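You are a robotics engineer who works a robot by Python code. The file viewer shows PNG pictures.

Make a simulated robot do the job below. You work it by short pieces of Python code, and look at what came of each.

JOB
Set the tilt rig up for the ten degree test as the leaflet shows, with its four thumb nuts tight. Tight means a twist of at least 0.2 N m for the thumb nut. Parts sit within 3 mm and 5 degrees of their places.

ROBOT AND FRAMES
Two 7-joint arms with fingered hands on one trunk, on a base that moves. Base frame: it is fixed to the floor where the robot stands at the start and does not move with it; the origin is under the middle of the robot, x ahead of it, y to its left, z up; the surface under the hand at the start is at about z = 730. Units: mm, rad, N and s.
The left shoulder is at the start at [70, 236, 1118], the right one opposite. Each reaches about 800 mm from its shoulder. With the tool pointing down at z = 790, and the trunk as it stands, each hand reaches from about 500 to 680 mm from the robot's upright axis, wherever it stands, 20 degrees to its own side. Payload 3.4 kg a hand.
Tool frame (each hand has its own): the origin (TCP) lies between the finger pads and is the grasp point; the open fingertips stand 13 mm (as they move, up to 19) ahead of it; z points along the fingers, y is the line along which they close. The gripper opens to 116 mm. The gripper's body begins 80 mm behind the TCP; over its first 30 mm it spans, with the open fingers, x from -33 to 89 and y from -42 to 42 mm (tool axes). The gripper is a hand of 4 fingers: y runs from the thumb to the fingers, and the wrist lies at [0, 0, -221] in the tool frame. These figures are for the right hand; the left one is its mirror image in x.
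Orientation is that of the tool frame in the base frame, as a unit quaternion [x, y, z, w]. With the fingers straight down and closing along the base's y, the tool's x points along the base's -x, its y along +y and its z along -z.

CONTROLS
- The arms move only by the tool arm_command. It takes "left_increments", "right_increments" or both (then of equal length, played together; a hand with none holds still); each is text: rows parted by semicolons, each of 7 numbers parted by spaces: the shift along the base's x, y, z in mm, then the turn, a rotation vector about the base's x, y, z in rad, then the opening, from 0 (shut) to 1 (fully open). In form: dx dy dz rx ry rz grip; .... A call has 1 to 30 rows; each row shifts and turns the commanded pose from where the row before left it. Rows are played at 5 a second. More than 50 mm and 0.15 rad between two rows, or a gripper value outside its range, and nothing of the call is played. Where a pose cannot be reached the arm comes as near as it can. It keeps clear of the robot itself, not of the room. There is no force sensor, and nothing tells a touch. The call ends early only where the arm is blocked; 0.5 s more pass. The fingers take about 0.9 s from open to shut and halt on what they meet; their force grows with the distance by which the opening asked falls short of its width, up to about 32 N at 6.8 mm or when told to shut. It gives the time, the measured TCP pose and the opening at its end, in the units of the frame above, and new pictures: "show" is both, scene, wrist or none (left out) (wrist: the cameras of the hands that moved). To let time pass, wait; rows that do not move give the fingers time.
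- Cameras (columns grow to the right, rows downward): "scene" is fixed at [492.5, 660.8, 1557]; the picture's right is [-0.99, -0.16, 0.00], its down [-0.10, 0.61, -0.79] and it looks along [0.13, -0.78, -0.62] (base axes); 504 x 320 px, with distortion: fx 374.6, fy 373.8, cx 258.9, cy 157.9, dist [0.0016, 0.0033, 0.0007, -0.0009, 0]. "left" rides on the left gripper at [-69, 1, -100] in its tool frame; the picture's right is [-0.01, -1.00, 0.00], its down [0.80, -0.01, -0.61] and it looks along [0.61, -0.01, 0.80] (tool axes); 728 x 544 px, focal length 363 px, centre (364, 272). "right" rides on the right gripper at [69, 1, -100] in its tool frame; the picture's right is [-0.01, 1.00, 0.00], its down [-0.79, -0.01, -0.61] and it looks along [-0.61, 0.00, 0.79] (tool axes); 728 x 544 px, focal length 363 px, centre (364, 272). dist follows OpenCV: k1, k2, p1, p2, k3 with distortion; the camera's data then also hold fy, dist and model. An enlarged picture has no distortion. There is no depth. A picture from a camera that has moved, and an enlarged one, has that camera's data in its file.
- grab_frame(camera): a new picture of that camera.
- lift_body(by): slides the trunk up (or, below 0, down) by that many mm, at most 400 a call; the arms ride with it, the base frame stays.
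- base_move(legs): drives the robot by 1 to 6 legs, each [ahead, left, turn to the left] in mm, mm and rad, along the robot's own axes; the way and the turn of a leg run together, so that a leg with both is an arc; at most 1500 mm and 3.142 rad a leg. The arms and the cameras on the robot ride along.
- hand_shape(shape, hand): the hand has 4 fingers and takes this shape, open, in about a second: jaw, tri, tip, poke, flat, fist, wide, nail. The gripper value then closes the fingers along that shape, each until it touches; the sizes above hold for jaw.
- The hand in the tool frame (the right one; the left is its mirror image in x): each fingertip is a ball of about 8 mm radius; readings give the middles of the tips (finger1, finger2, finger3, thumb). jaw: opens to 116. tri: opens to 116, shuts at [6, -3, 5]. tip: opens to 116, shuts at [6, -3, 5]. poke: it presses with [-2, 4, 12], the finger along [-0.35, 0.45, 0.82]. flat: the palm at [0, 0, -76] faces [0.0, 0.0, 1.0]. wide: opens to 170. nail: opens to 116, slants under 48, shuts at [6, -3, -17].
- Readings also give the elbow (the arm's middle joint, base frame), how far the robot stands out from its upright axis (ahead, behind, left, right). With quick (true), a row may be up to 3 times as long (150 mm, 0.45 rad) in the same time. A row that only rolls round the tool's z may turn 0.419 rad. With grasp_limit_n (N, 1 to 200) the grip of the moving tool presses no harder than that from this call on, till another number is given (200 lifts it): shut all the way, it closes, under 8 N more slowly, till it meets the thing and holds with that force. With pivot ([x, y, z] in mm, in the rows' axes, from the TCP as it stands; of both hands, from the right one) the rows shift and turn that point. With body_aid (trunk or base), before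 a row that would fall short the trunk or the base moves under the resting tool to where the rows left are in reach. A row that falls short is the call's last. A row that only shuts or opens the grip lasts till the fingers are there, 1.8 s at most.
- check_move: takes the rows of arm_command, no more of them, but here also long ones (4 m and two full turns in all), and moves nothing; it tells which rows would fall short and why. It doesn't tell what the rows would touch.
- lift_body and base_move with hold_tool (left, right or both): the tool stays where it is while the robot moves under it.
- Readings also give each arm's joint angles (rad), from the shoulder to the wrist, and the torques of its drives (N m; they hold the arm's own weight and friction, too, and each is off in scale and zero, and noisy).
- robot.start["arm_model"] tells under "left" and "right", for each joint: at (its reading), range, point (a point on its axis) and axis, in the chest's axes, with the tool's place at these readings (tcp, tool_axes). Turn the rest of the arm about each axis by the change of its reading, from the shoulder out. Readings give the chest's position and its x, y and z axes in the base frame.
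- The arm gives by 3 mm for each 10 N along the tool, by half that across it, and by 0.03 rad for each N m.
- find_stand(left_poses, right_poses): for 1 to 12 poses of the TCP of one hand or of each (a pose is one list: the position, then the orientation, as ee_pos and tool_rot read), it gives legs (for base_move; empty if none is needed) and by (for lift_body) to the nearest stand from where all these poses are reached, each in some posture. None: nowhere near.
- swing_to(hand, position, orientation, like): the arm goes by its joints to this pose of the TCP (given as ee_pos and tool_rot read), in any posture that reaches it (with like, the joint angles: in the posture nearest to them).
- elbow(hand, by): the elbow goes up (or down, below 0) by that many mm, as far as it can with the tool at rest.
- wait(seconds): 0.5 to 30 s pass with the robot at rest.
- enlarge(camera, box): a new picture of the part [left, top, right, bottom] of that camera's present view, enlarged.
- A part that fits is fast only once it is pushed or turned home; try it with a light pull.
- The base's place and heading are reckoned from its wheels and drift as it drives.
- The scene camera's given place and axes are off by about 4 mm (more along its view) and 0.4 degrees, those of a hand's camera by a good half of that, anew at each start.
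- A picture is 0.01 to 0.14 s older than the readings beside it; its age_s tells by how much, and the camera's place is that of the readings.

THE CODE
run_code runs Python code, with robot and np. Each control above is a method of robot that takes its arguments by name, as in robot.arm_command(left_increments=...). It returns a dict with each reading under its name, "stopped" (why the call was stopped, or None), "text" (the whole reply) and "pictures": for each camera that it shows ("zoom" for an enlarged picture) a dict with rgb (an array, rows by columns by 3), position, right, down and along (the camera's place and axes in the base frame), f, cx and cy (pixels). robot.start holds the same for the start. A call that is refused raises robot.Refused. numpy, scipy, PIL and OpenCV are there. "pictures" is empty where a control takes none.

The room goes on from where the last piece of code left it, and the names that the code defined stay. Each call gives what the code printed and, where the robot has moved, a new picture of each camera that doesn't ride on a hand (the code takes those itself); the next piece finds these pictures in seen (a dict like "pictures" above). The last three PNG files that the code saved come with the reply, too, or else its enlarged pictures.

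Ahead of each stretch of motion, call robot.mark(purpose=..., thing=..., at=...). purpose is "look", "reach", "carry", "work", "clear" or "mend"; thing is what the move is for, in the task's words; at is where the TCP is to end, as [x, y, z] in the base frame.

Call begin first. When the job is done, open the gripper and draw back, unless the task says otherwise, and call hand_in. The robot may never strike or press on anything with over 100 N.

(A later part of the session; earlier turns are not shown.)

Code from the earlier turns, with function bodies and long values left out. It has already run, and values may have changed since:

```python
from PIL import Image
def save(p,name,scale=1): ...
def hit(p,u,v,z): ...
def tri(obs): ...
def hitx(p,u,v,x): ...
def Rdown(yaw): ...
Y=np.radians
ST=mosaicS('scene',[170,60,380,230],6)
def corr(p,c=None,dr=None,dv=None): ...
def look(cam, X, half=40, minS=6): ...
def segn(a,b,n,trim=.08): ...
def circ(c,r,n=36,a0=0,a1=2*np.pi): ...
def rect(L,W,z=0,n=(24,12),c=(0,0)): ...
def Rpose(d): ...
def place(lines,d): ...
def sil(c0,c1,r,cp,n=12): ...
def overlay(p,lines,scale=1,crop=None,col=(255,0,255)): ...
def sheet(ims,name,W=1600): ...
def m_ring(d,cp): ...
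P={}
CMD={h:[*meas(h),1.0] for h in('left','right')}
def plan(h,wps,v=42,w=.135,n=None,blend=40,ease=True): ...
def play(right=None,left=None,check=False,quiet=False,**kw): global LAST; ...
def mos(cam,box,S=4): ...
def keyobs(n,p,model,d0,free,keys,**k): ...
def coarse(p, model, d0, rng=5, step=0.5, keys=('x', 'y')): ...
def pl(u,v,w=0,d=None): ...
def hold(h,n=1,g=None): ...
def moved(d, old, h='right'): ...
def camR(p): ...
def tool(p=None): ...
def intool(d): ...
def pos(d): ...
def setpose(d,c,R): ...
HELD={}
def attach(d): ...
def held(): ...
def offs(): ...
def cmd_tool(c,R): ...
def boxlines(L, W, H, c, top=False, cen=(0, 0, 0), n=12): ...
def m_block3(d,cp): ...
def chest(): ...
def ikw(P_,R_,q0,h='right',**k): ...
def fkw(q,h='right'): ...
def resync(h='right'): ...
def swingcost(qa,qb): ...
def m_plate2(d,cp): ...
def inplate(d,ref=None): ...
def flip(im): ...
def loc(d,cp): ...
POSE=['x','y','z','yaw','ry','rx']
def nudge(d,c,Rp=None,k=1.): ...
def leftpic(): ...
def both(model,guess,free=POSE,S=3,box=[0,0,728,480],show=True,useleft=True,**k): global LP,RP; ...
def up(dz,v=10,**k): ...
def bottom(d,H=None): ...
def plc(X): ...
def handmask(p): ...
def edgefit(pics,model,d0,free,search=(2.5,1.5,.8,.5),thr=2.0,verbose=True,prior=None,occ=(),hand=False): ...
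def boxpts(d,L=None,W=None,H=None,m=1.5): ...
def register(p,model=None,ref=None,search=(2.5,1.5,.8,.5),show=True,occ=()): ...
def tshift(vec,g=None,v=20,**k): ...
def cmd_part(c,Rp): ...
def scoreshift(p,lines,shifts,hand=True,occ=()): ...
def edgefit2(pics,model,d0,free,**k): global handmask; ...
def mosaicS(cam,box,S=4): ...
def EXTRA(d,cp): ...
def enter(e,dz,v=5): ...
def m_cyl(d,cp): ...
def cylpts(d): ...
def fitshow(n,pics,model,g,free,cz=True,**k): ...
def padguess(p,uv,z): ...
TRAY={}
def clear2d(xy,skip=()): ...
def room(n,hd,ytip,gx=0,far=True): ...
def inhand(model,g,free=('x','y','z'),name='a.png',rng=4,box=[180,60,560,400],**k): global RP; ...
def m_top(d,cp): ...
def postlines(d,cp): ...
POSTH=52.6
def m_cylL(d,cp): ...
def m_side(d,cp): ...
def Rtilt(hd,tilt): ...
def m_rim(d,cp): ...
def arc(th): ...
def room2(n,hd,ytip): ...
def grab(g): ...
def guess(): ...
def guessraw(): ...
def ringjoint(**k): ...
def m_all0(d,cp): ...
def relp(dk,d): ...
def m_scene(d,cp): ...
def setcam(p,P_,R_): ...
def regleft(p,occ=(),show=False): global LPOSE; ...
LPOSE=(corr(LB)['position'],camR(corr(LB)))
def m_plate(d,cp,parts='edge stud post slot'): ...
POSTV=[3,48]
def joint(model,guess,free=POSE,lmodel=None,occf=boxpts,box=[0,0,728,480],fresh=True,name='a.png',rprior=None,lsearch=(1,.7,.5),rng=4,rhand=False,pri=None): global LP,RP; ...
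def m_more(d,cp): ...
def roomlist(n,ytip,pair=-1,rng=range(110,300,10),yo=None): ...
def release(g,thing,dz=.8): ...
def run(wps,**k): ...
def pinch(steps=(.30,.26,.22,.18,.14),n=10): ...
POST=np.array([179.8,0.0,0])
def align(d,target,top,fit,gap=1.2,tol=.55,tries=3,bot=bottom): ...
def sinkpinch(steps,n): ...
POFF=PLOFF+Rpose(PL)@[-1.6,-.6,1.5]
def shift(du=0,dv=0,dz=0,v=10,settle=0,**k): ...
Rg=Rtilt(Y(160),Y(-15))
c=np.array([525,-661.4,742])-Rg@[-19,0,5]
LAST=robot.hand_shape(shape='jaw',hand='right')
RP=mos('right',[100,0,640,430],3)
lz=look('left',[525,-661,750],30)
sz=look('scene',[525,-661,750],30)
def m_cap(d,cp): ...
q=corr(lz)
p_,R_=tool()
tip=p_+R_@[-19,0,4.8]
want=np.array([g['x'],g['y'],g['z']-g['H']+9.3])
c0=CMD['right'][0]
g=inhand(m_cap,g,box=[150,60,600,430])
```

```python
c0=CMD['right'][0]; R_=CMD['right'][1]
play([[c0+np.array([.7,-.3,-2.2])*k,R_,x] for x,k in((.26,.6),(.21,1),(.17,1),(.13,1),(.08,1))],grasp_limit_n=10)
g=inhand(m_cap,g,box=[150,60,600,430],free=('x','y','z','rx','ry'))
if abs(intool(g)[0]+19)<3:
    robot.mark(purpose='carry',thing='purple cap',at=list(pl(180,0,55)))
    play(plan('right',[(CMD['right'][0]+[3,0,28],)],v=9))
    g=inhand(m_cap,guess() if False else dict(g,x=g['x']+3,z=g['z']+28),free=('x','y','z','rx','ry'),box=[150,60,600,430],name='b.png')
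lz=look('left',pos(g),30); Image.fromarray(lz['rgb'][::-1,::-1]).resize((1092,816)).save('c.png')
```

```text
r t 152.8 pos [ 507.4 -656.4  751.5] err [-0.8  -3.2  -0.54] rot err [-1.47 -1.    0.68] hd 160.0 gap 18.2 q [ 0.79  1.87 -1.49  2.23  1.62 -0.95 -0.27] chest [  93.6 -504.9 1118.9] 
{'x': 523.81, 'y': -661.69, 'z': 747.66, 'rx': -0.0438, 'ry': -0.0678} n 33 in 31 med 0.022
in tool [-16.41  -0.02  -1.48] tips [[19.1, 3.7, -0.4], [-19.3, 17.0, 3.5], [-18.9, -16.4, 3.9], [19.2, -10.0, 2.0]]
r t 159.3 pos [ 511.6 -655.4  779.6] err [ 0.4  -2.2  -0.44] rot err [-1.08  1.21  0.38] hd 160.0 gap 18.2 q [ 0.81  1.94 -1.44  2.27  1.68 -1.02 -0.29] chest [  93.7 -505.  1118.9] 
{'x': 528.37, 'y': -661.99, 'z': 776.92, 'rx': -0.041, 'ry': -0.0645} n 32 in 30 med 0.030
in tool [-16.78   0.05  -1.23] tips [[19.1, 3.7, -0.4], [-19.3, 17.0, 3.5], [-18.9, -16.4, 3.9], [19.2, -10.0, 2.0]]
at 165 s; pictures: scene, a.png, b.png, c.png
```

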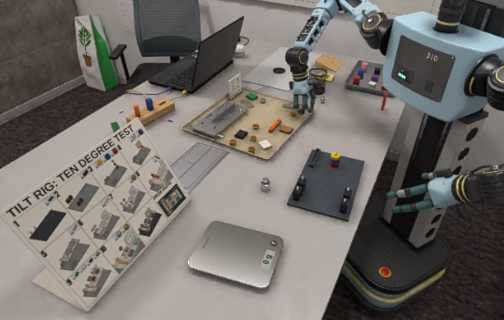

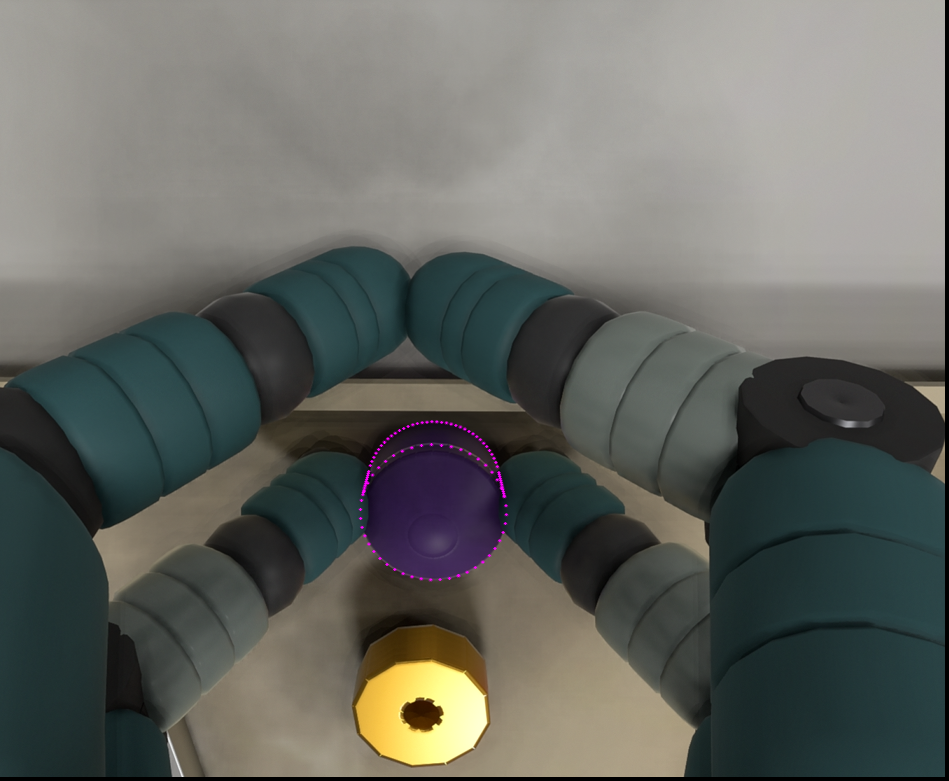

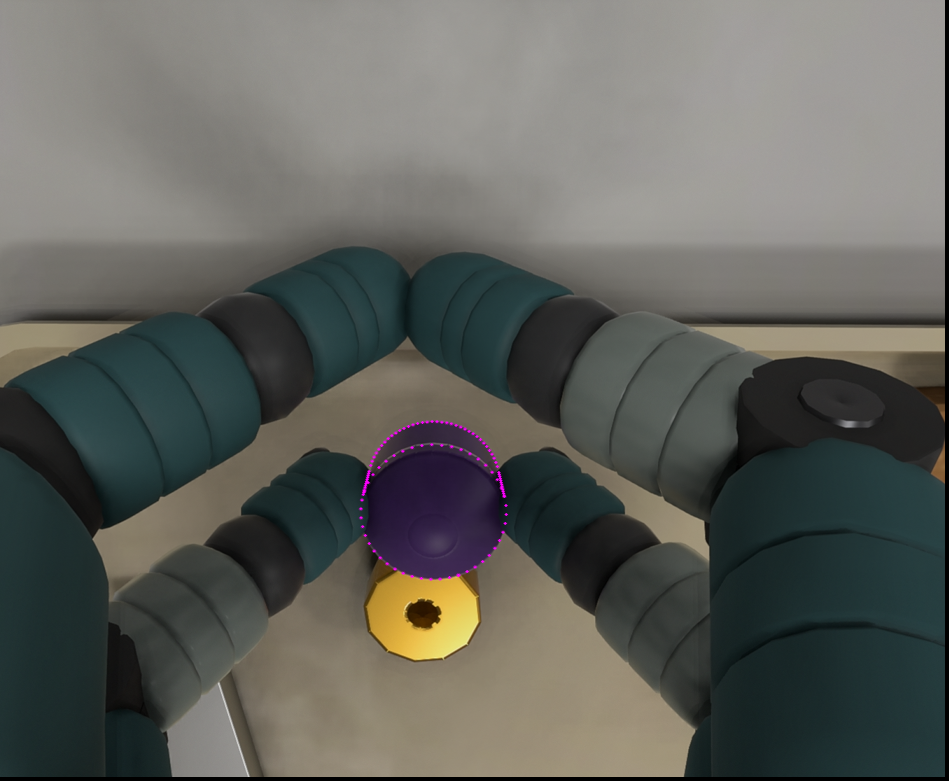

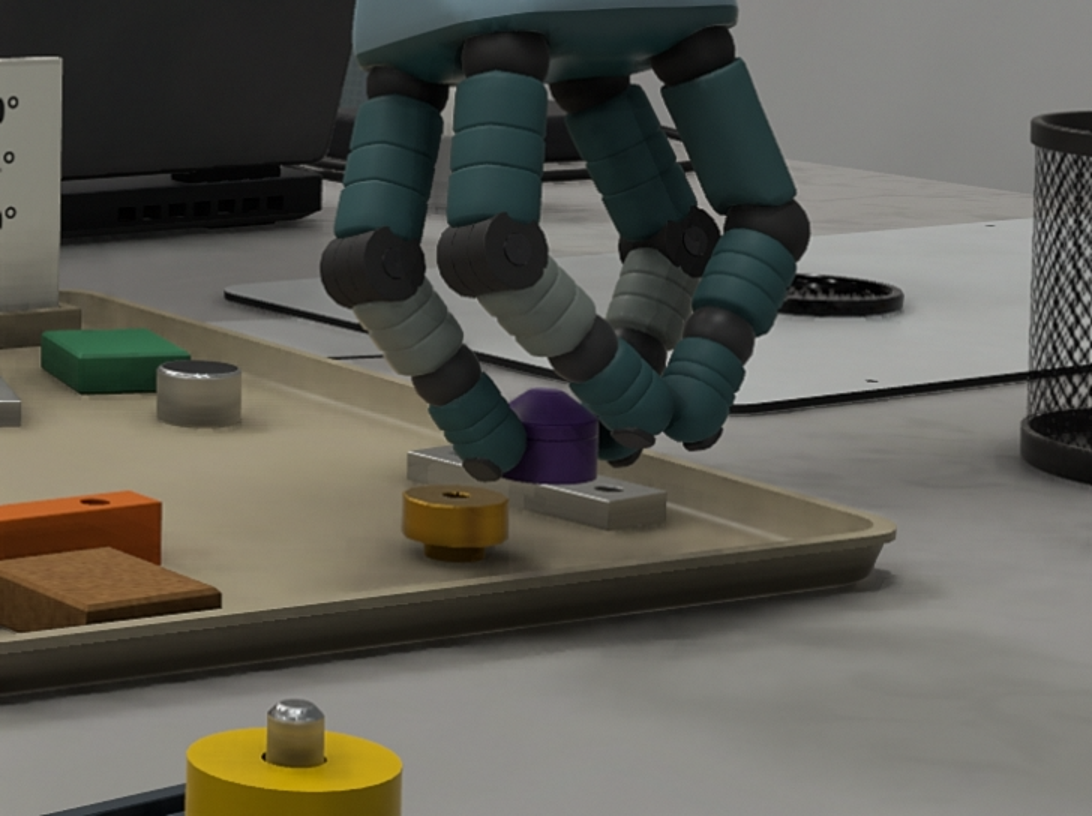

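```python
def m_cap2(d,cp):
    c=loc(d,cp); a=np.arctan2(c[1],c[0])
    return place([circ([0,0,0],d['r'],40,a+np.pi-1.15,a+np.pi+1.15),circ([0,0,0],d['r'],20,a-1.1,a+1.1),circ([0,0,-d['H']],d['r'],36,a-1.1,a+1.1)],d)
g=edgefit([RP],m_cap2,dict(g,rx=0,ry=0,z=g['z']-1.5,x=g['x']+1.5),['x','y','z'],search=(.6,.5,.4),thr=1); sheet([overlay(RP,m_cap2(g,corr(RP)['position']),2,40)],'b.png')
grab(g); print(HELD['t']); POSTV[:]=[46,50.5]
for H_,r_ in((20,0),(35,0),(45,0)): pass
STACK=dict(setpose(P['red'],pl(180,0,45),np.eye(3)),H=45)
def m_stack(d,cp):
    c=loc(d,cp); a=np.arctan2(c[1],c[0]); return place([circ([0,0,0],14.95,40)]+sil([0,0,-1],[0,0,-9],14.95,c,8),d)
Rg=Rtilt(Y(215),Y(-15))
c=pl(180,0,POSTH+g['H']+4)+POFF-Rg@HELD['t']
c0=CMD['right'][0]
run([(c0+[20,25,30],),([520,-490,835],Rtilt(Y(190),Y(-15))),(c+[10,-6,16],Rg),(c+[0,0,12],Rg),(c,Rg)],blend=25,v=32)
def m_capL(d,cp):
    c=loc(d,cp); a=np.arctan2(c[1],c[0])
    return place([circ([0,0,-d['H']],d['r'],40,a-1.5,a+1.5)]+sil([0,0,-.5],[0,0,-d['H']+.5],d['r'],c,20),d)
def capjoint(**k): return joint(m_cap2,guessraw(),free=['x','y','z'],lmodel=m_capL,occf=lambda d:cylpts(dict(d,z=d['z']+6,H=d['H']+6)),rng=1.5,**k)
d=capjoint(); print(plc(bottom(d)))
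```

```text
{'x': 529.4, 'y': -662.46, 'z': 775.89} n 96 in 94 med 0.041
[-18.13  -0.03  -0.53]
14 rows: every row is in reach
right 
r t 171.4 pos [ 373.6 -375.4  816.9] err [-0.41 -2.53 -0.14] rot err [-1.63 -1.64 -4.07] hd 214.7 gap 18.2 q [ 1.05  0.63 -1.35  2.11  1.42 -1.72 -0.06] chest [  94.5 -505.4 1117.9] 
{'x': 388.99, 'y': -365.76, 'z': 812.64} n 96 in 78 med 0.035
{'x': 388.46, 'y': -364.54, 'z': 813.64, 'yaw': 0.9577, 'ry': 0.0, 'rx': -0.0032} n 409 in 323 med 0.085
 shift [-0.52  1.22  0.99] pose [182.52   0.12  71.3 ] [-412.66    0.01   -3.24] in tool [-17.27  -0.03  -1.4 ]
[182.53   0.16  57.97]
at 185 s; pictures: scene, b.png, a.png
```

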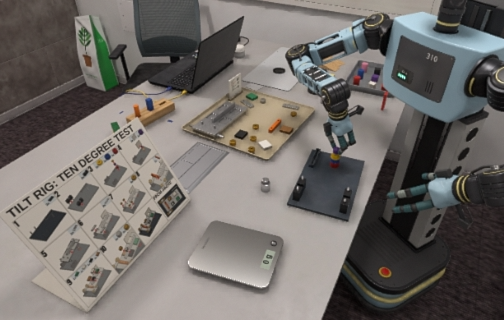

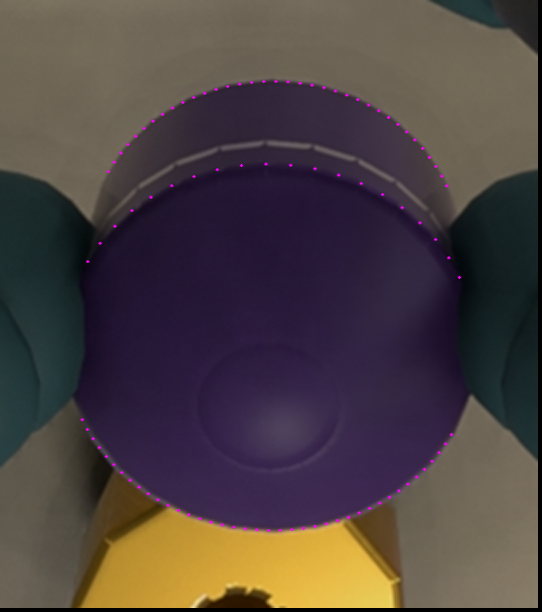

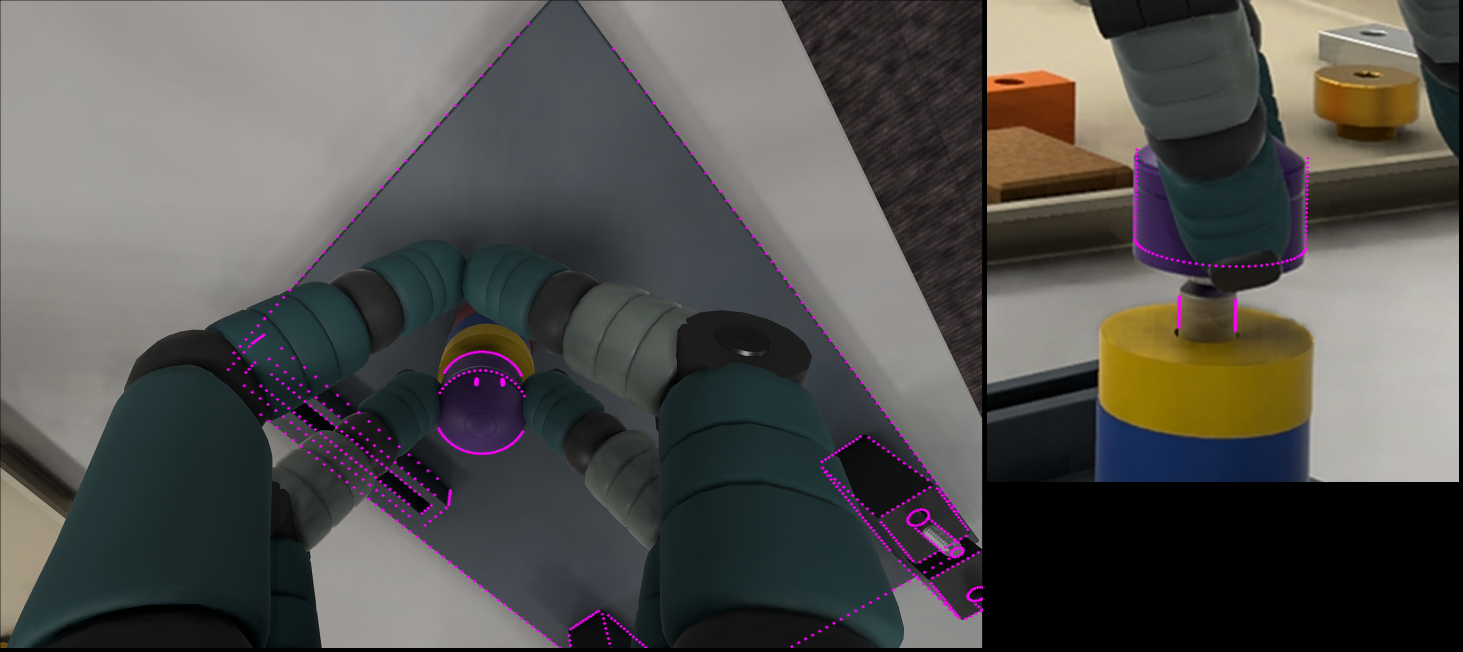

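```python
def capjoint(**k): return joint(m_cap2,guessraw(),free=['x','y','z'],rprior=dict(x=.02,y=.02,z=.02),lmodel=m_capL,occf=lambda d:cylpts(dict(d,z=d['z']+6,H=d['H']+6)),rng=0,**k)
d=capjoint(fresh=False); b_=plc(bottom(d)); print(b_)
e=POST-b_; shift(e[0],e[1],POSTH+1.8-b_[2],v=2,settle=1)
d=capjoint(); print(plc(bottom(d)))
```

```text
{'x': 389.5, 'y': -365.42, 'z': 811.59} n 96 in 70 med 0.102
{'x': 388.75, 'y': -364.43, 'z': 812.26, 'yaw': 0.9568, 'ry': -0.0029, 'rx': -0.0029} n 427 in 323 med 0.085
 shift [-0.74  0.99  0.68] pose [182.35   0.38  69.93] [-413.54   -2.91   -2.94] in tool [-18.14  -0.04  -0.54]
[182.34   0.43  56.6 ]
r t 190.2 pos [ 374.3 -371.6  815. ] err [ 0.21 -1.3   0.15] rot err [-1.63 -1.64 -4.07] hd 214.7 gap 18.2 q [ 1.05  0.62 -1.35  2.09  1.42 -1.71 -0.06] chest [  94.5 -505.3 1117.9] 
{'x': 390.22, 'y': -362.99, 'z': 809.41} n 96 in 62 med 0.056
{'x': 389.44, 'y': -361.39, 'z': 809.54, 'yaw': 0.957, 'ry': -0.0034, 'rx': -0.0031} n 427 in 341 med 0.088
 shift [-0.78  1.6   0.12] pose [179.24   0.45  67.2 ] [-413.37   -3.39   -3.06] in tool [-18.13  -0.01  -0.53]
[179.21   0.5   53.88]
at 204 s; pictures: scene, a.png
```

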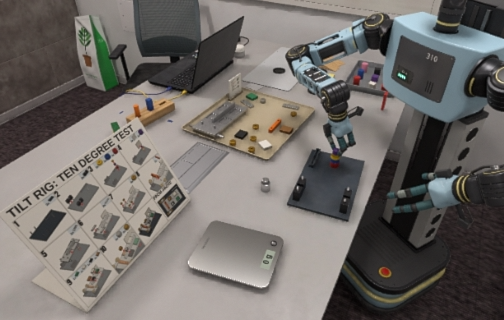

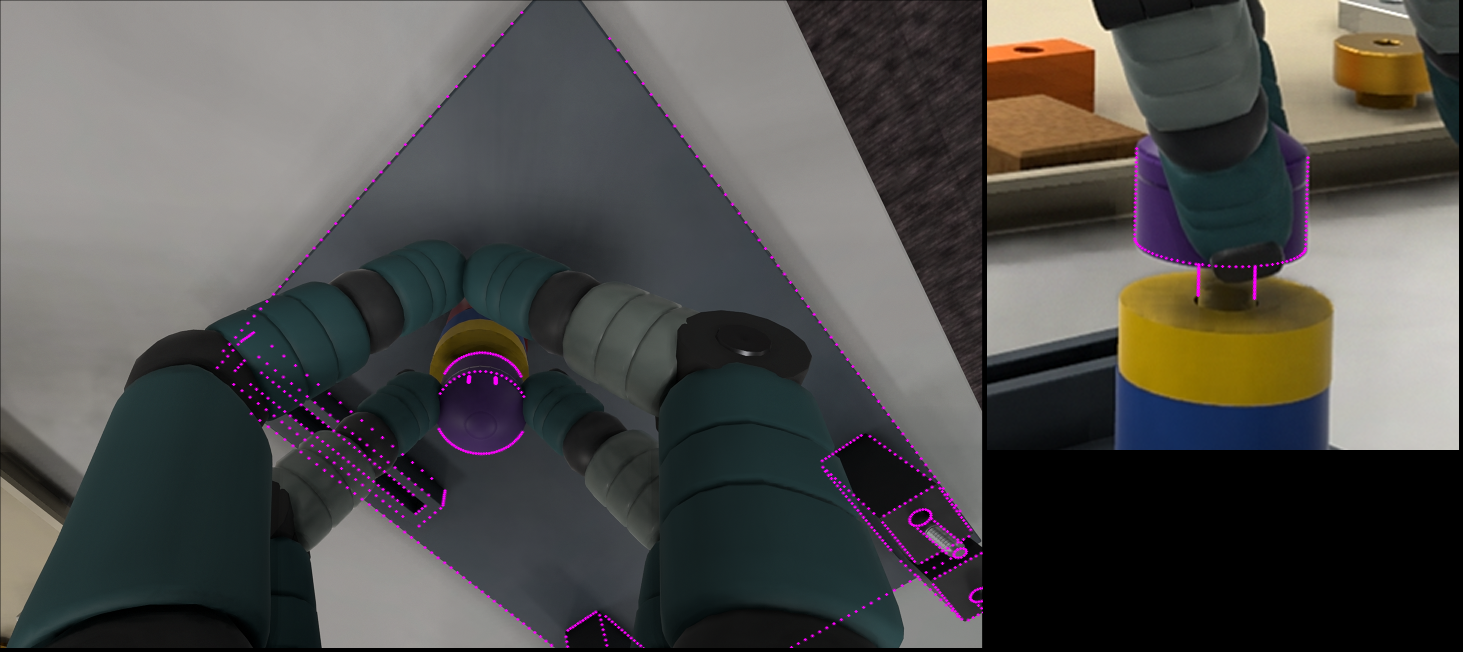

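```python
shift(.6,-.4,-4.3,v=1.5); d=capjoint(); b_=plc(bottom(d)); print(b_)
if b_[2]<POSTH-2.3:
    e=POST-b_; shift(e[0]*.6,e[1]*.6,45.0-b_[2],v=2.5); d=capjoint(); print(plc(bottom(d)))
```

```text
r t 206.7 pos [ 375.6 -371.   809.7] err [ 2.02 -0.2  -0.85] rot err [-3.27 -2.16 -1.93] hd 214.8 gap 18.1 q [ 1.04  0.62 -1.36  2.08  1.41 -1.71 -0.07] chest [  94.6 -505.7 1117.9] 
{'x': 388.26, 'y': -361.91, 'z': 805.91} n 76 in 43 med 0.183
{'x': 388.72, 'y': -361.24, 'z': 805.13, 'yaw': 0.9559, 'ry': -0.0034, 'rx': -0.0039} n 418 in 319 med 0.082
 shift [ 0.47  0.67 -0.77] pose [179.23  -0.29  62.8 ] [-414.39   -3.39   -3.95] in tool [-18.12  -0.05  -0.52]
[179.21  -0.22  49.47]
r t 221.3 pos [ 374.2 -370.6  805.9] err [ 0.56  0.58 -0.17] rot err [-3.27 -2.16 -1.93] hd 214.8 gap 17.6 q [ 1.03  0.62 -1.36  2.08  1.4  -1.7  -0.07] chest [  94.6 -505.9 1118. ] 
{'x': 389.63, 'y': -363.45, 'z': 801.37} n 83 in 40 med 0.205
{'x': 388.37, 'y': -361.02, 'z': 801.01, 'yaw': 0.9553, 'ry': -0.0044, 'rx': -0.0043} n 388 in 308 med 0.071
 shift [-1.26  2.43 -0.36] pose [179.09  -0.67  58.67] [-415.     -4.37   -4.26] in tool [-17.95   0.2   -0.57]
[179.06  -0.6   45.34]
at 235 s; pictures: scene, a.png
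```

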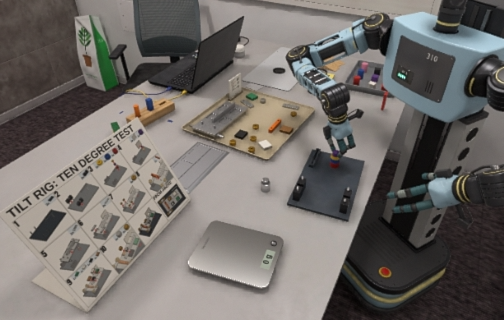

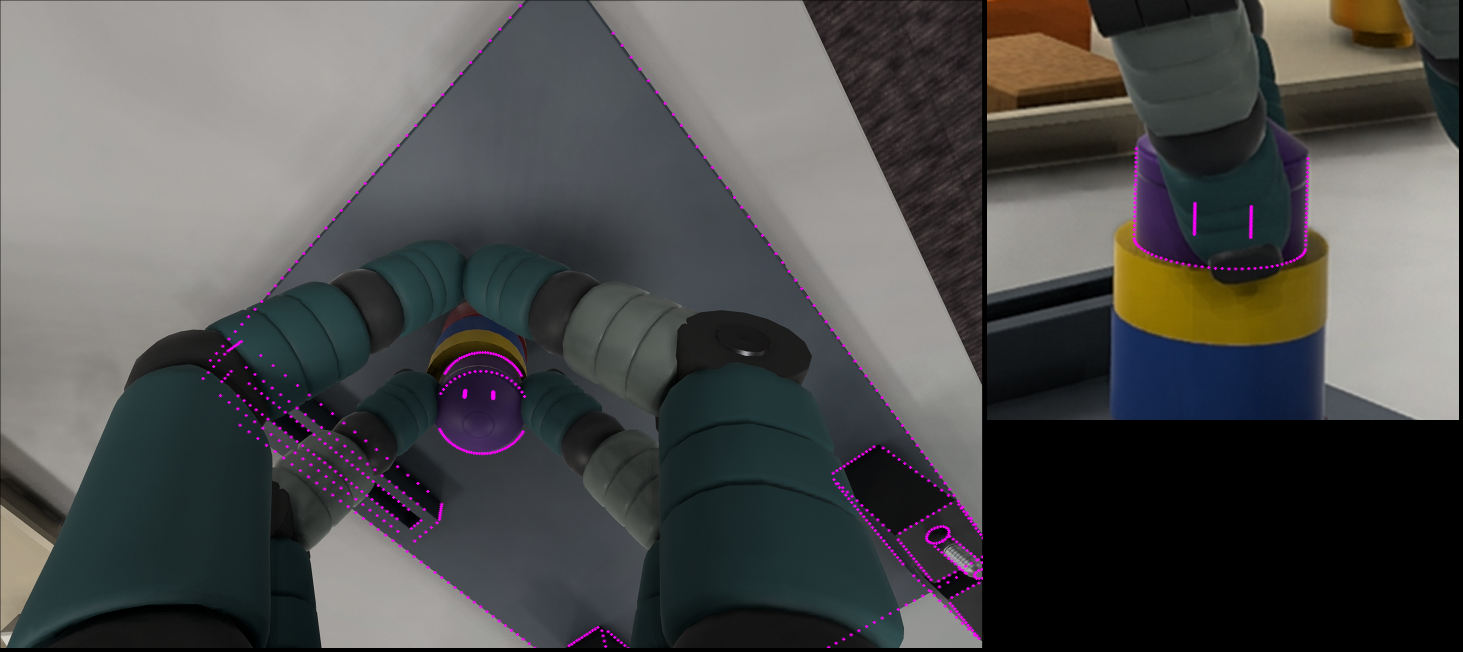

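```python
release(.30,'purple cap',.4); TRAY.pop('purple')
robot.mark(purpose='reach',thing='scale card',at=[838,-801,820])
c0=CMD['right'][0]
run([(c0+[0,0,45],),([560,-450,885],Rtilt(Y(150),Y(-5)),.25),([730,-660,900],Rdown(Y(85)),.22)],blend=35)
SZ=mos('scene',[180,5,290,130],6); save(SZ,'a.png')
LZ=mos('left',[270,215,420,330],6); regleft(leftpic()); setcam(LZ,*LPOSE); Image.fromarray(flip(LZ['rgb'])).save('b.png')
RP=mos('right',[0,0,728,544],2); save(RP,'c.png')
```

```text
20 rows: every row is in reach
right 
r t 240.9 pos [ 732.4 -661.9  898. ] err [ 2.4 -1.9 -2. ] rot err [ 1.35 -1.47  3.8 ] hd 85.2 gap 27.0 q [ 0.98  1.61 -0.99  1.65  1.59 -1.55  0.82] chest [  94.6 -506.3 1119.2]
at 241 s; pictures: scene, a.png, b.png, c.png
```

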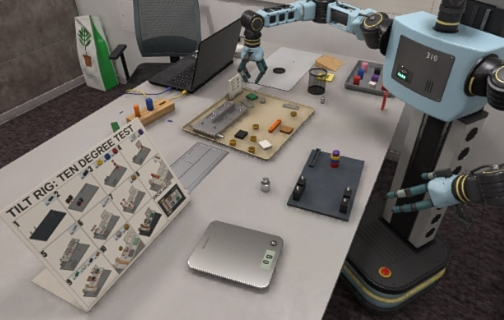

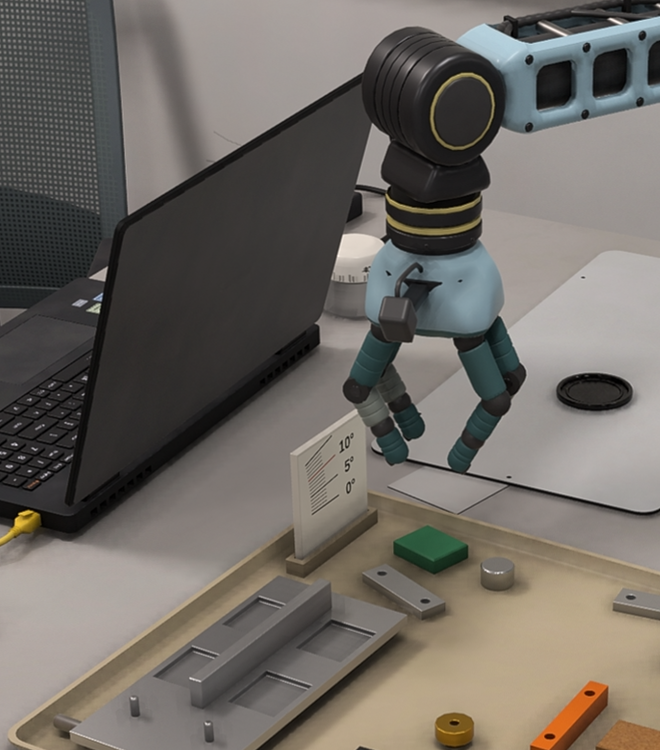

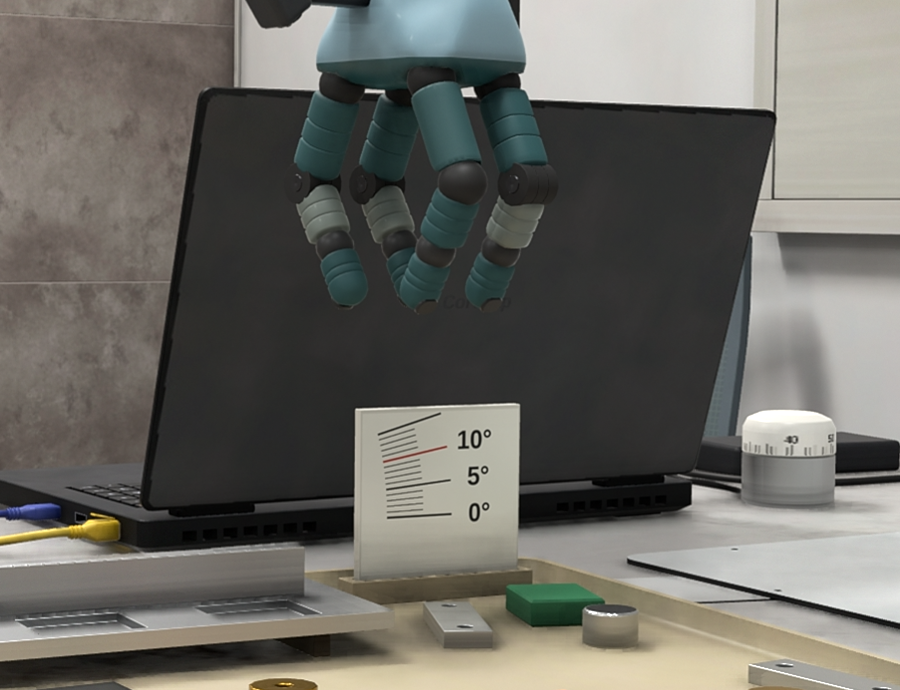

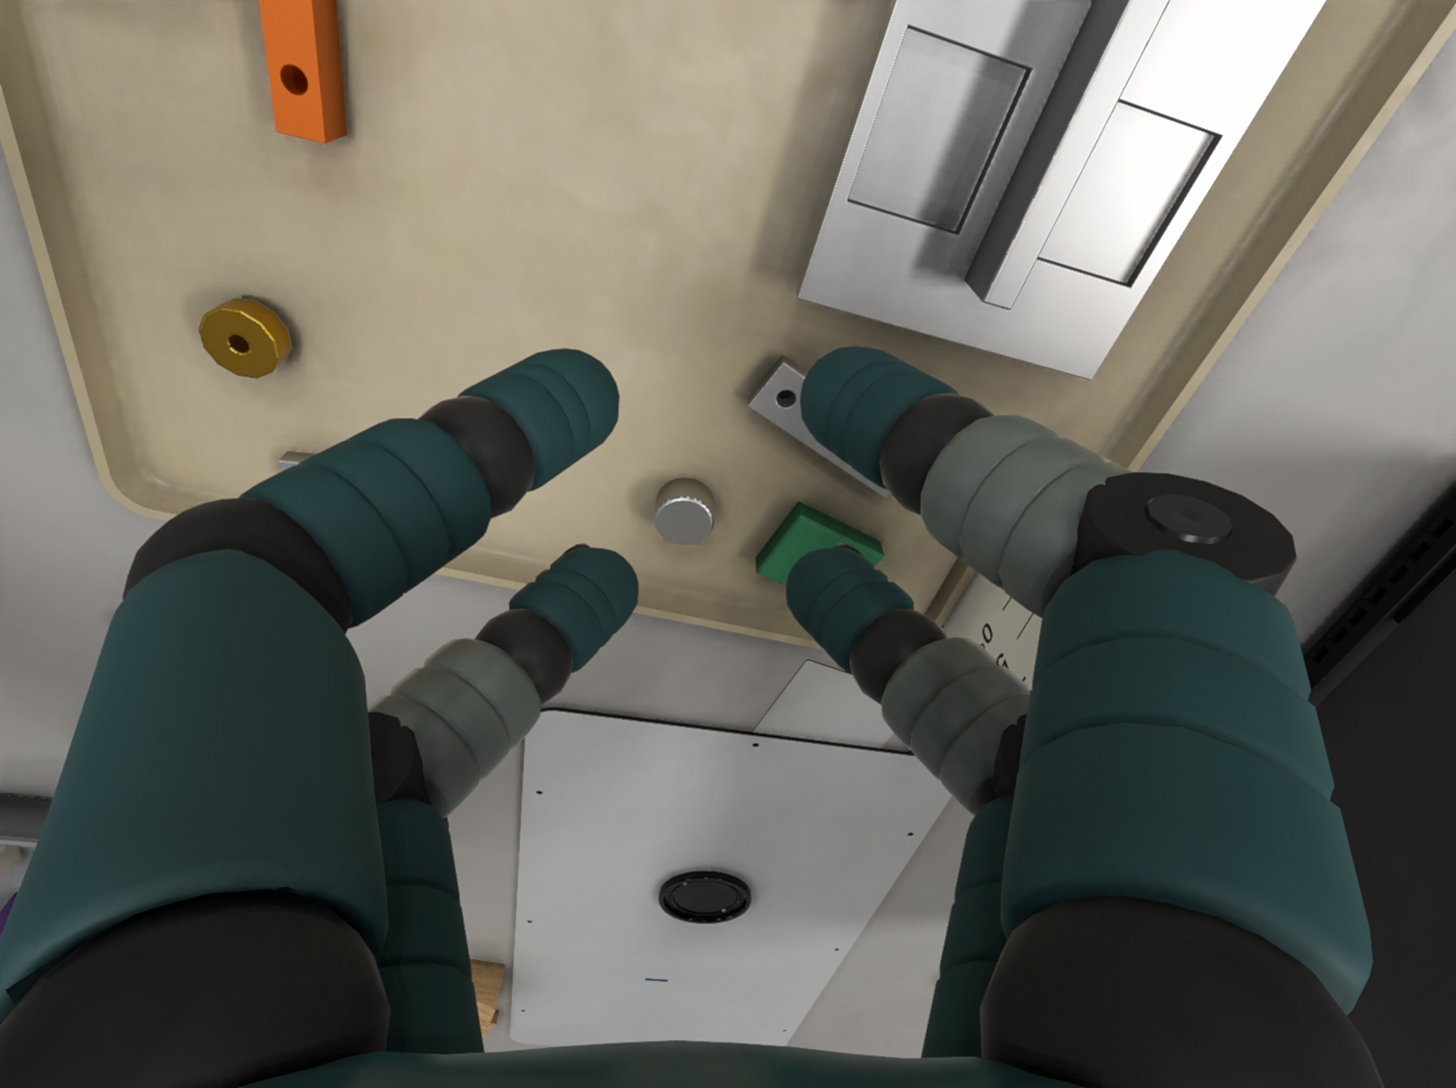

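```python
H_,W_=LZ['rgb'].shape[:2]
def lf(u,v): return (corr(LZ),W_-1-u,H_-1-v)
lidT=tri([(corr(SZ),119,224),lf(203,90)]); lidB=tri([(corr(SZ),70,501),lf(145,508)]); print('lid',lidT,lidB)
c1=tri([(corr(SZ),298,454),lf(360,409)]); c2=tri([(corr(ST),424,81),lf(520,404)]); c3=tri([(corr(SZ),302,558),lf(360,580)]); print('card',c1,c2,c3)
RT=mos('right',[380,0,728,210],5); save(RT,'a.png')
```

```text
lid (array([ 969.52, -762.53,  987.04]), [0.1, 0.1]) (array([1037.46, -783.99,  758.73]), [1.05, 1.05])
card (array([ 850.15, -757.43,  828.35]), [0.0, 0.0]) (array([ 818.86, -840.8 ,  826.89]), [1.63, 1.63]) (array([ 851.32, -759.48,  743.36]), [0.53, 0.53])
at 241 s; pictures: a.png
```

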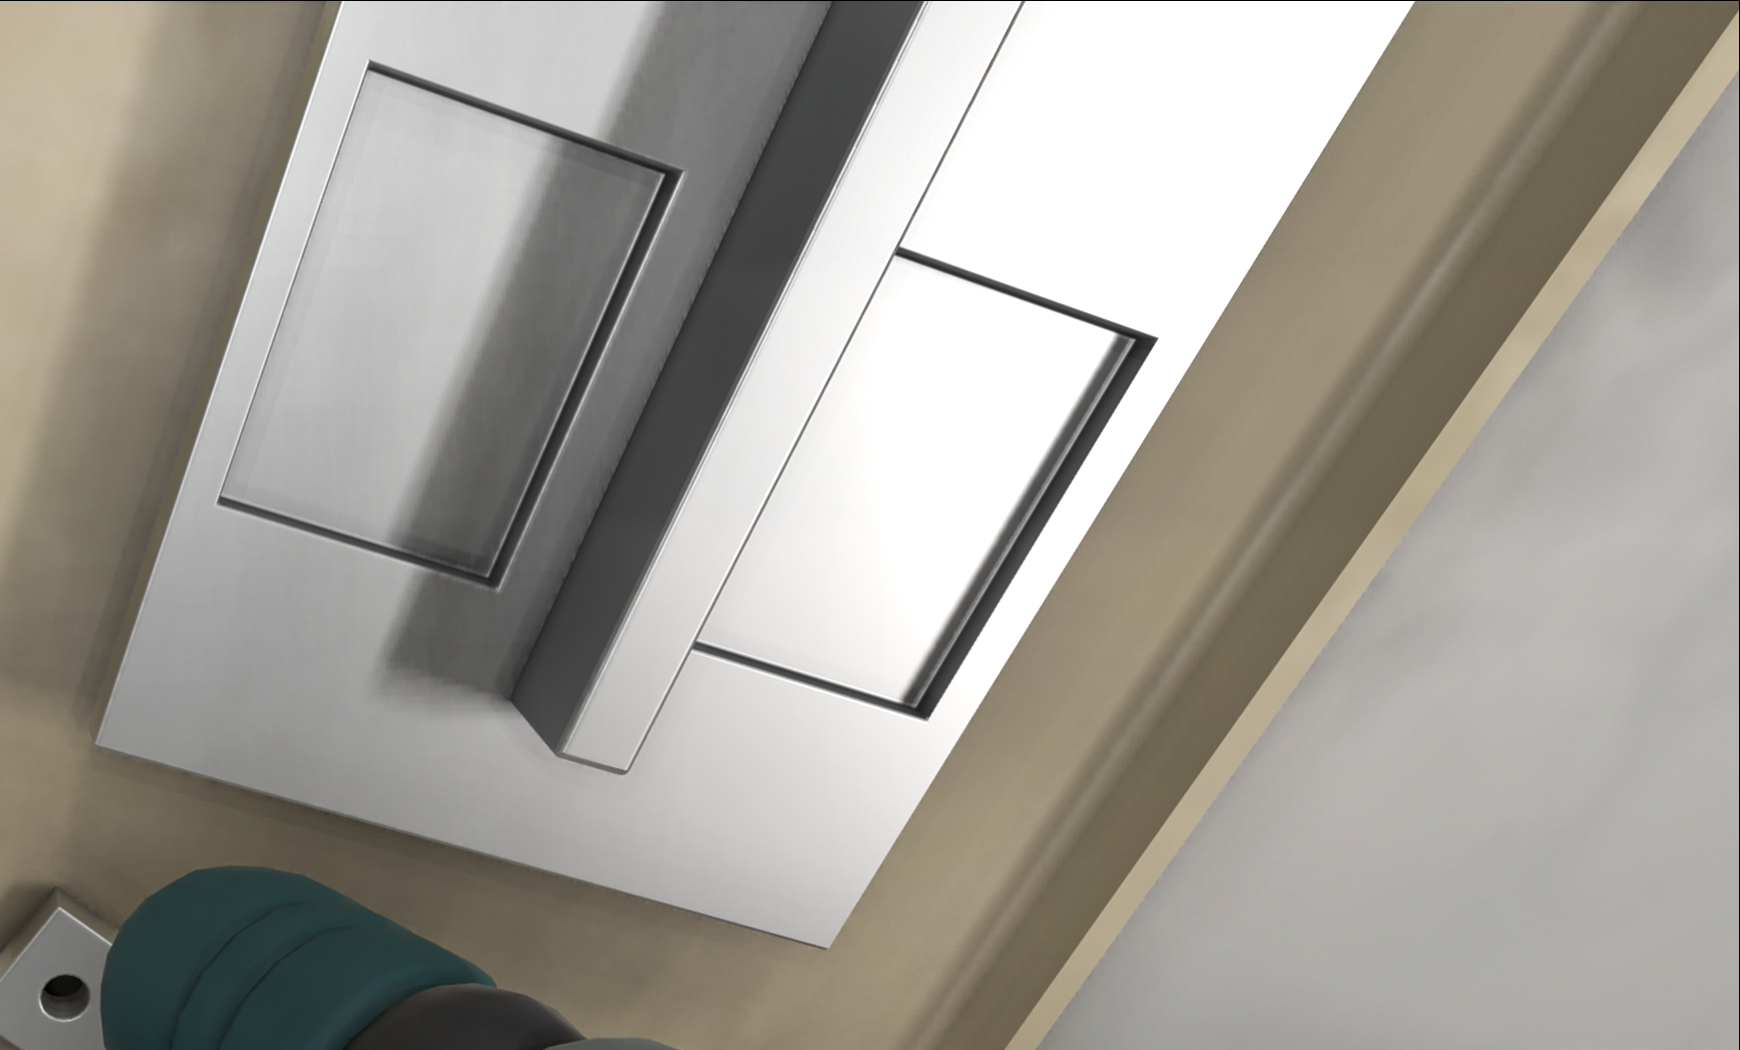

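```python
def m_card(d,cp): return place(rect(d['L'],d['W'],0,(40,6))+boxlines(d['L'],d['W'],d['Hv'],loc(d,cp),n=16)[:-1 if d.get('nobot') else None],d)
g=dict(x=837.3,y=-800.2,z=828,yaw=Y(69.4),L=90,W=6,H=95,Hv=80,rx=0,ry=0)
Rg=Rdown(g['yaw'])
run([([825,-785,875],Rg,.22),([837.3,-800.2,850],Rg)],blend=20,v=35)
def m_cardR(d,cp):
    return place(rect(d['L'],d['W'],0,(40,6))+[segn([d['L']/2,s*d['W']/2,0],[d['L']/2,s*d['W']/2,-d['Hv']],24) for s in(1,-1)],d)
g=inhand(m_cardR,g,free=POSE+['W'],box=[200,0,540,430],rng=5)
```

```text
8 rows: every row is in reach
right 
r t 243.3 pos [ 839.8 -801.3  849.2] err [ 2.5 -1.1 -0.8] rot err [-1.01 -5.57 -0.3 ] hd 69.4 gap 27.3 q [ 1.12  1.29 -1.05  0.65  1.42 -1.52  0.39] chest [  94.9 -506.6 1119.6] 
{'x': 842.11, 'y': -799.27, 'z': 828.52, 'yaw': 1.2114, 'ry': -0.0043, 'rx': -0.0028, 'W': 5.96} n 140 in 140 med 0.018
in tool [ 3.26  0.03 20.93] tips [[19.2, 21.1, 5.2], [-19.0, 21.3, 5.2], [-19.4, -21.3, 4.9], [17.5, -21.0, 4.7]]
at 243 s; pictures: scene, a.png
```

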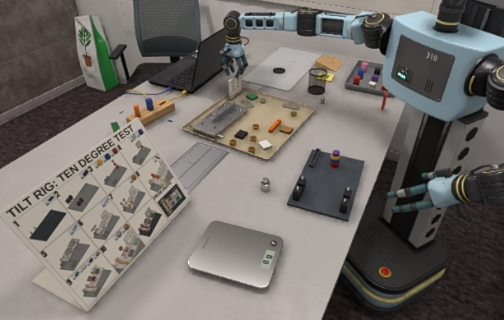

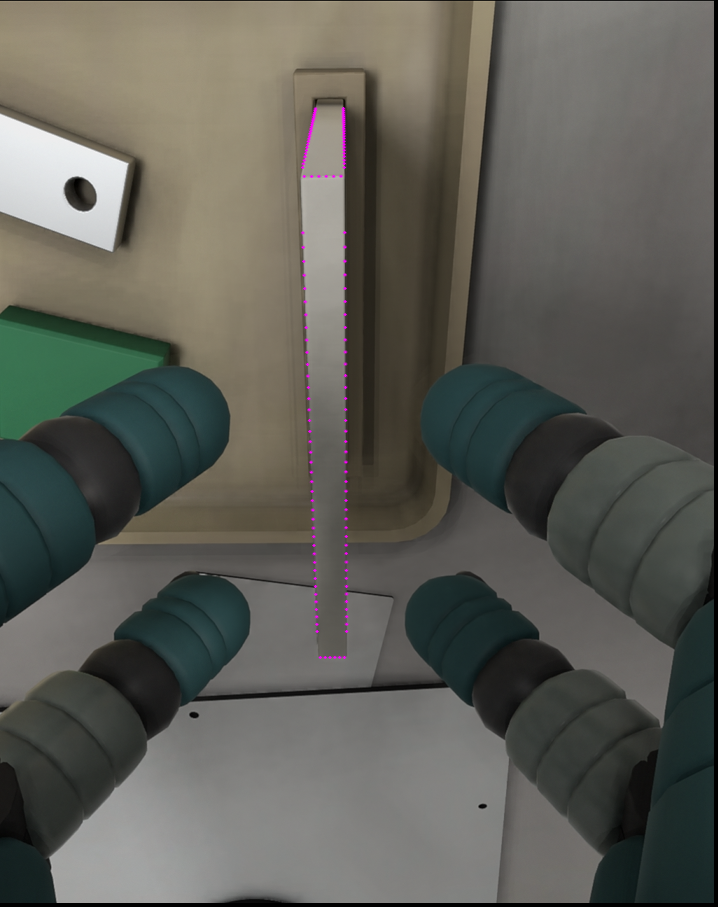

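```python
t=intool(g); c=CMD['right'][0]+CMD['right'][1]@[t[0],t[1],t[2]+10]
run([(c,)],v=12)
g=inhand(m_cardR,g,free=POSE,box=[200,0,540,430]); t=intool(g)
c0=CMD['right'][0]; R_=CMD['right'][1]
play([[c0+R_@[0,t[1],0],R_,x] for x in(.17,.12,.08,.04,.0)]+[[c0+R_@[0,t[1],0],R_,0]],grasp_limit_n=7)
g=inhand(m_cardR,g,free=POSE,box=[200,0,540,430],name='b.png')
```

```text
5 rows: every row is in reach
right 
r t 245.3 pos [ 839.4 -797.3  817.9] err [ 0.93 -0.14 -1.17] rot err [-2.15 -3.92 -0.3 ] hd 69.4 gap 27.3 q [ 1.05  1.25 -1.04  0.62  1.45 -1.46  0.38] chest [  94.9 -506.5 1119.6] 
{'x': 842.17, 'y': -798.98, 'z': 829.98, 'yaw': 1.2113, 'ry': -0.0049, 'rx': -0.0012} n 139 in 137 med 0.025
in tool [  0.08   1.46 -10.52] tips [[19.2, 21.1, 5.2], [-19.0, 21.3, 5.2], [-19.4, -21.3, 4.9], [17.5, -21.0, 4.7]]
r t 247.8 pos [ 841.1 -800.   817.4] err [ 1.26 -2.33 -1.67] rot err [-2.15 -3.92 -0.3 ] hd 69.4 gap 7.0 q [ 1.06  1.24 -1.04  0.59  1.45 -1.46  0.36] chest [  95.1 -506.5 1119.6] 
{'x': 841.69, 'y': -799.09, 'z': 829.44, 'yaw': 1.219, 'ry': -0.0115, 'rx': -0.0021} n 96 in 94 med 0.055
in tool [  0.71   0.16 -12.31] tips [[18.3, 8.3, 3.1], [-19.1, 8.8, 2.7], [-18.3, -9.1, 3.3], [17.9, -8.9, 3.4]]
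at 248 s; pictures: scene, a.png, b.png
```

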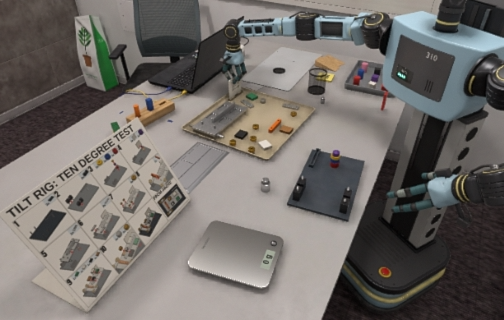

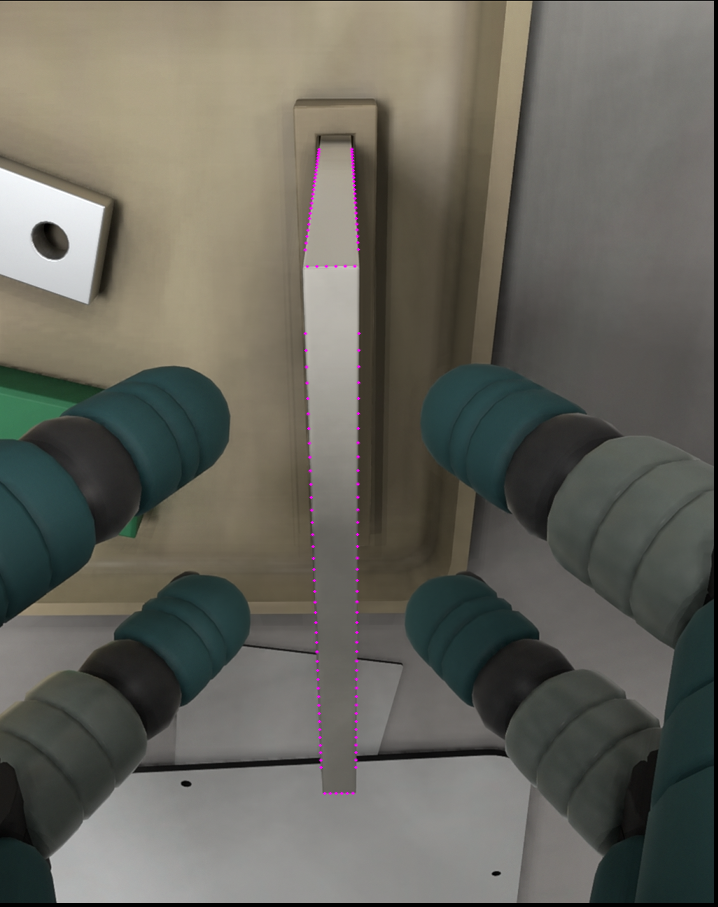

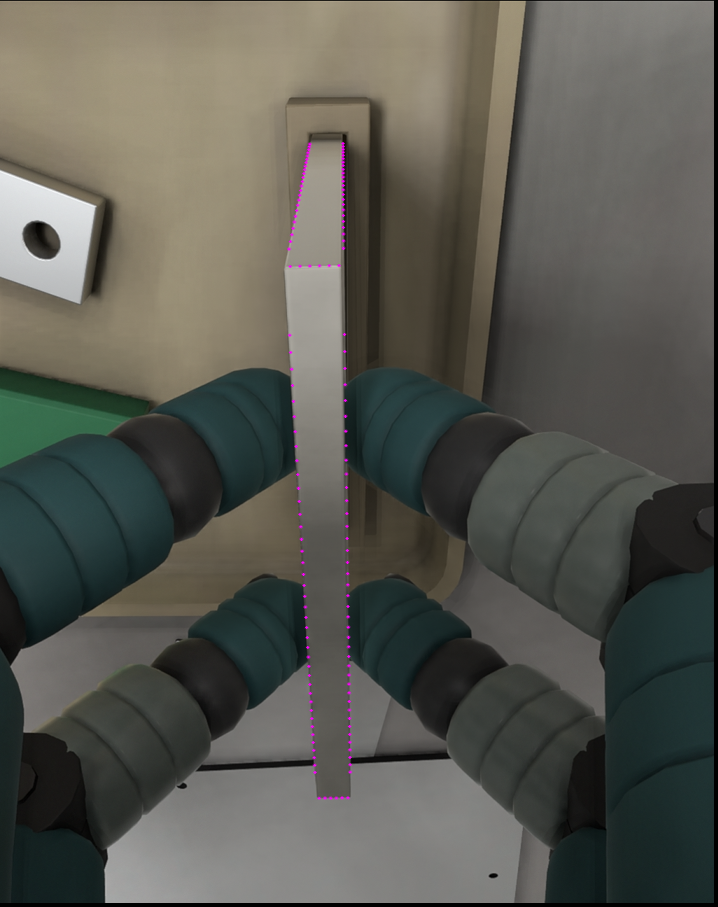

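```python
robot.mark(purpose='carry',thing='scale card',at=list(pl(190,72,83)))
c0=CMD['right'][0]
run([(c0+[0,0,22],),(c0+[-8,3,62],)],v=12,blend=8)
def m_cardF(d,cp): return m_cardR(dict(d,Hv=d['H']),cp)+place([segn([d['L']/2,-d['W']/2,-d['H']],[d['L']/2,d['W']/2,-d['H']],8,.15)],d)
g=inhand(m_cardF,setpose(g,pos(g)+[-8,3,62],Rpose(g)),free=POSE,box=[200,0,540,430]); TRAY.pop('stand')
def m_cardL(d,cp):
    c=loc(d,cp); s=np.sign(c[1]); L,W,H=d['L']/2,d['W']/2,d['H']; e=np.sign(c[0])
    return place([segn([e*L,s*W,0],[e*L,s*W,-H],30),segn([-e*L,s*W,0],[-e*L,s*W,-H],30),segn([e*L,-s*W,0],[e*L,-s*W,-H],30),segn([-L,s*W,-H],[L,s*W,-H],40),segn([-L,s*W,0],[L,s*W,0],20)],d)
lz=look('left',pos(g)-[0,0,45],70); setcam(lz,*LPOSE)
dd=edgefit([lz],m_cardL,coarse(lz,m_cardL,g,5),['x','z','H','L'],search=(4,2,1),hand=True); sheet([flip(overlay(lz,m_cardL(dd,corr(lz)['position']),1.5))],'b.png')
```

```text
7 rows: every row is in reach
right 
r t 249.9 pos [ 833.  -797.   880.1] err [ 1.16 -2.33 -0.97] rot err [-2.15 -3.92 -0.3 ] hd 69.4 gap 6.5 q [ 1.13  1.35 -1.    0.78  1.4  -1.6   0.45] chest [  95.1 -506.6 1119.6] 
{'x': 833.97, 'y': -796.75, 'z': 891.7, 'yaw': 1.2165, 'ry': -0.0039, 'rx': -0.006} n 85 in 73 med 0.036
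in tool [  0.39   0.29 -11.69] tips [[18.3, 8.3, 3.1], [-19.1, 8.8, 2.7], [-18.3, -9.1, 3.3], [17.9, -8.9, 3.4]]
{'x': 828.02, 'z': 893.19, 'H': 96.47, 'L': 89.55} n 138 in 125 med 0.067
at 250 s; pictures: scene, a.png, b.png
```

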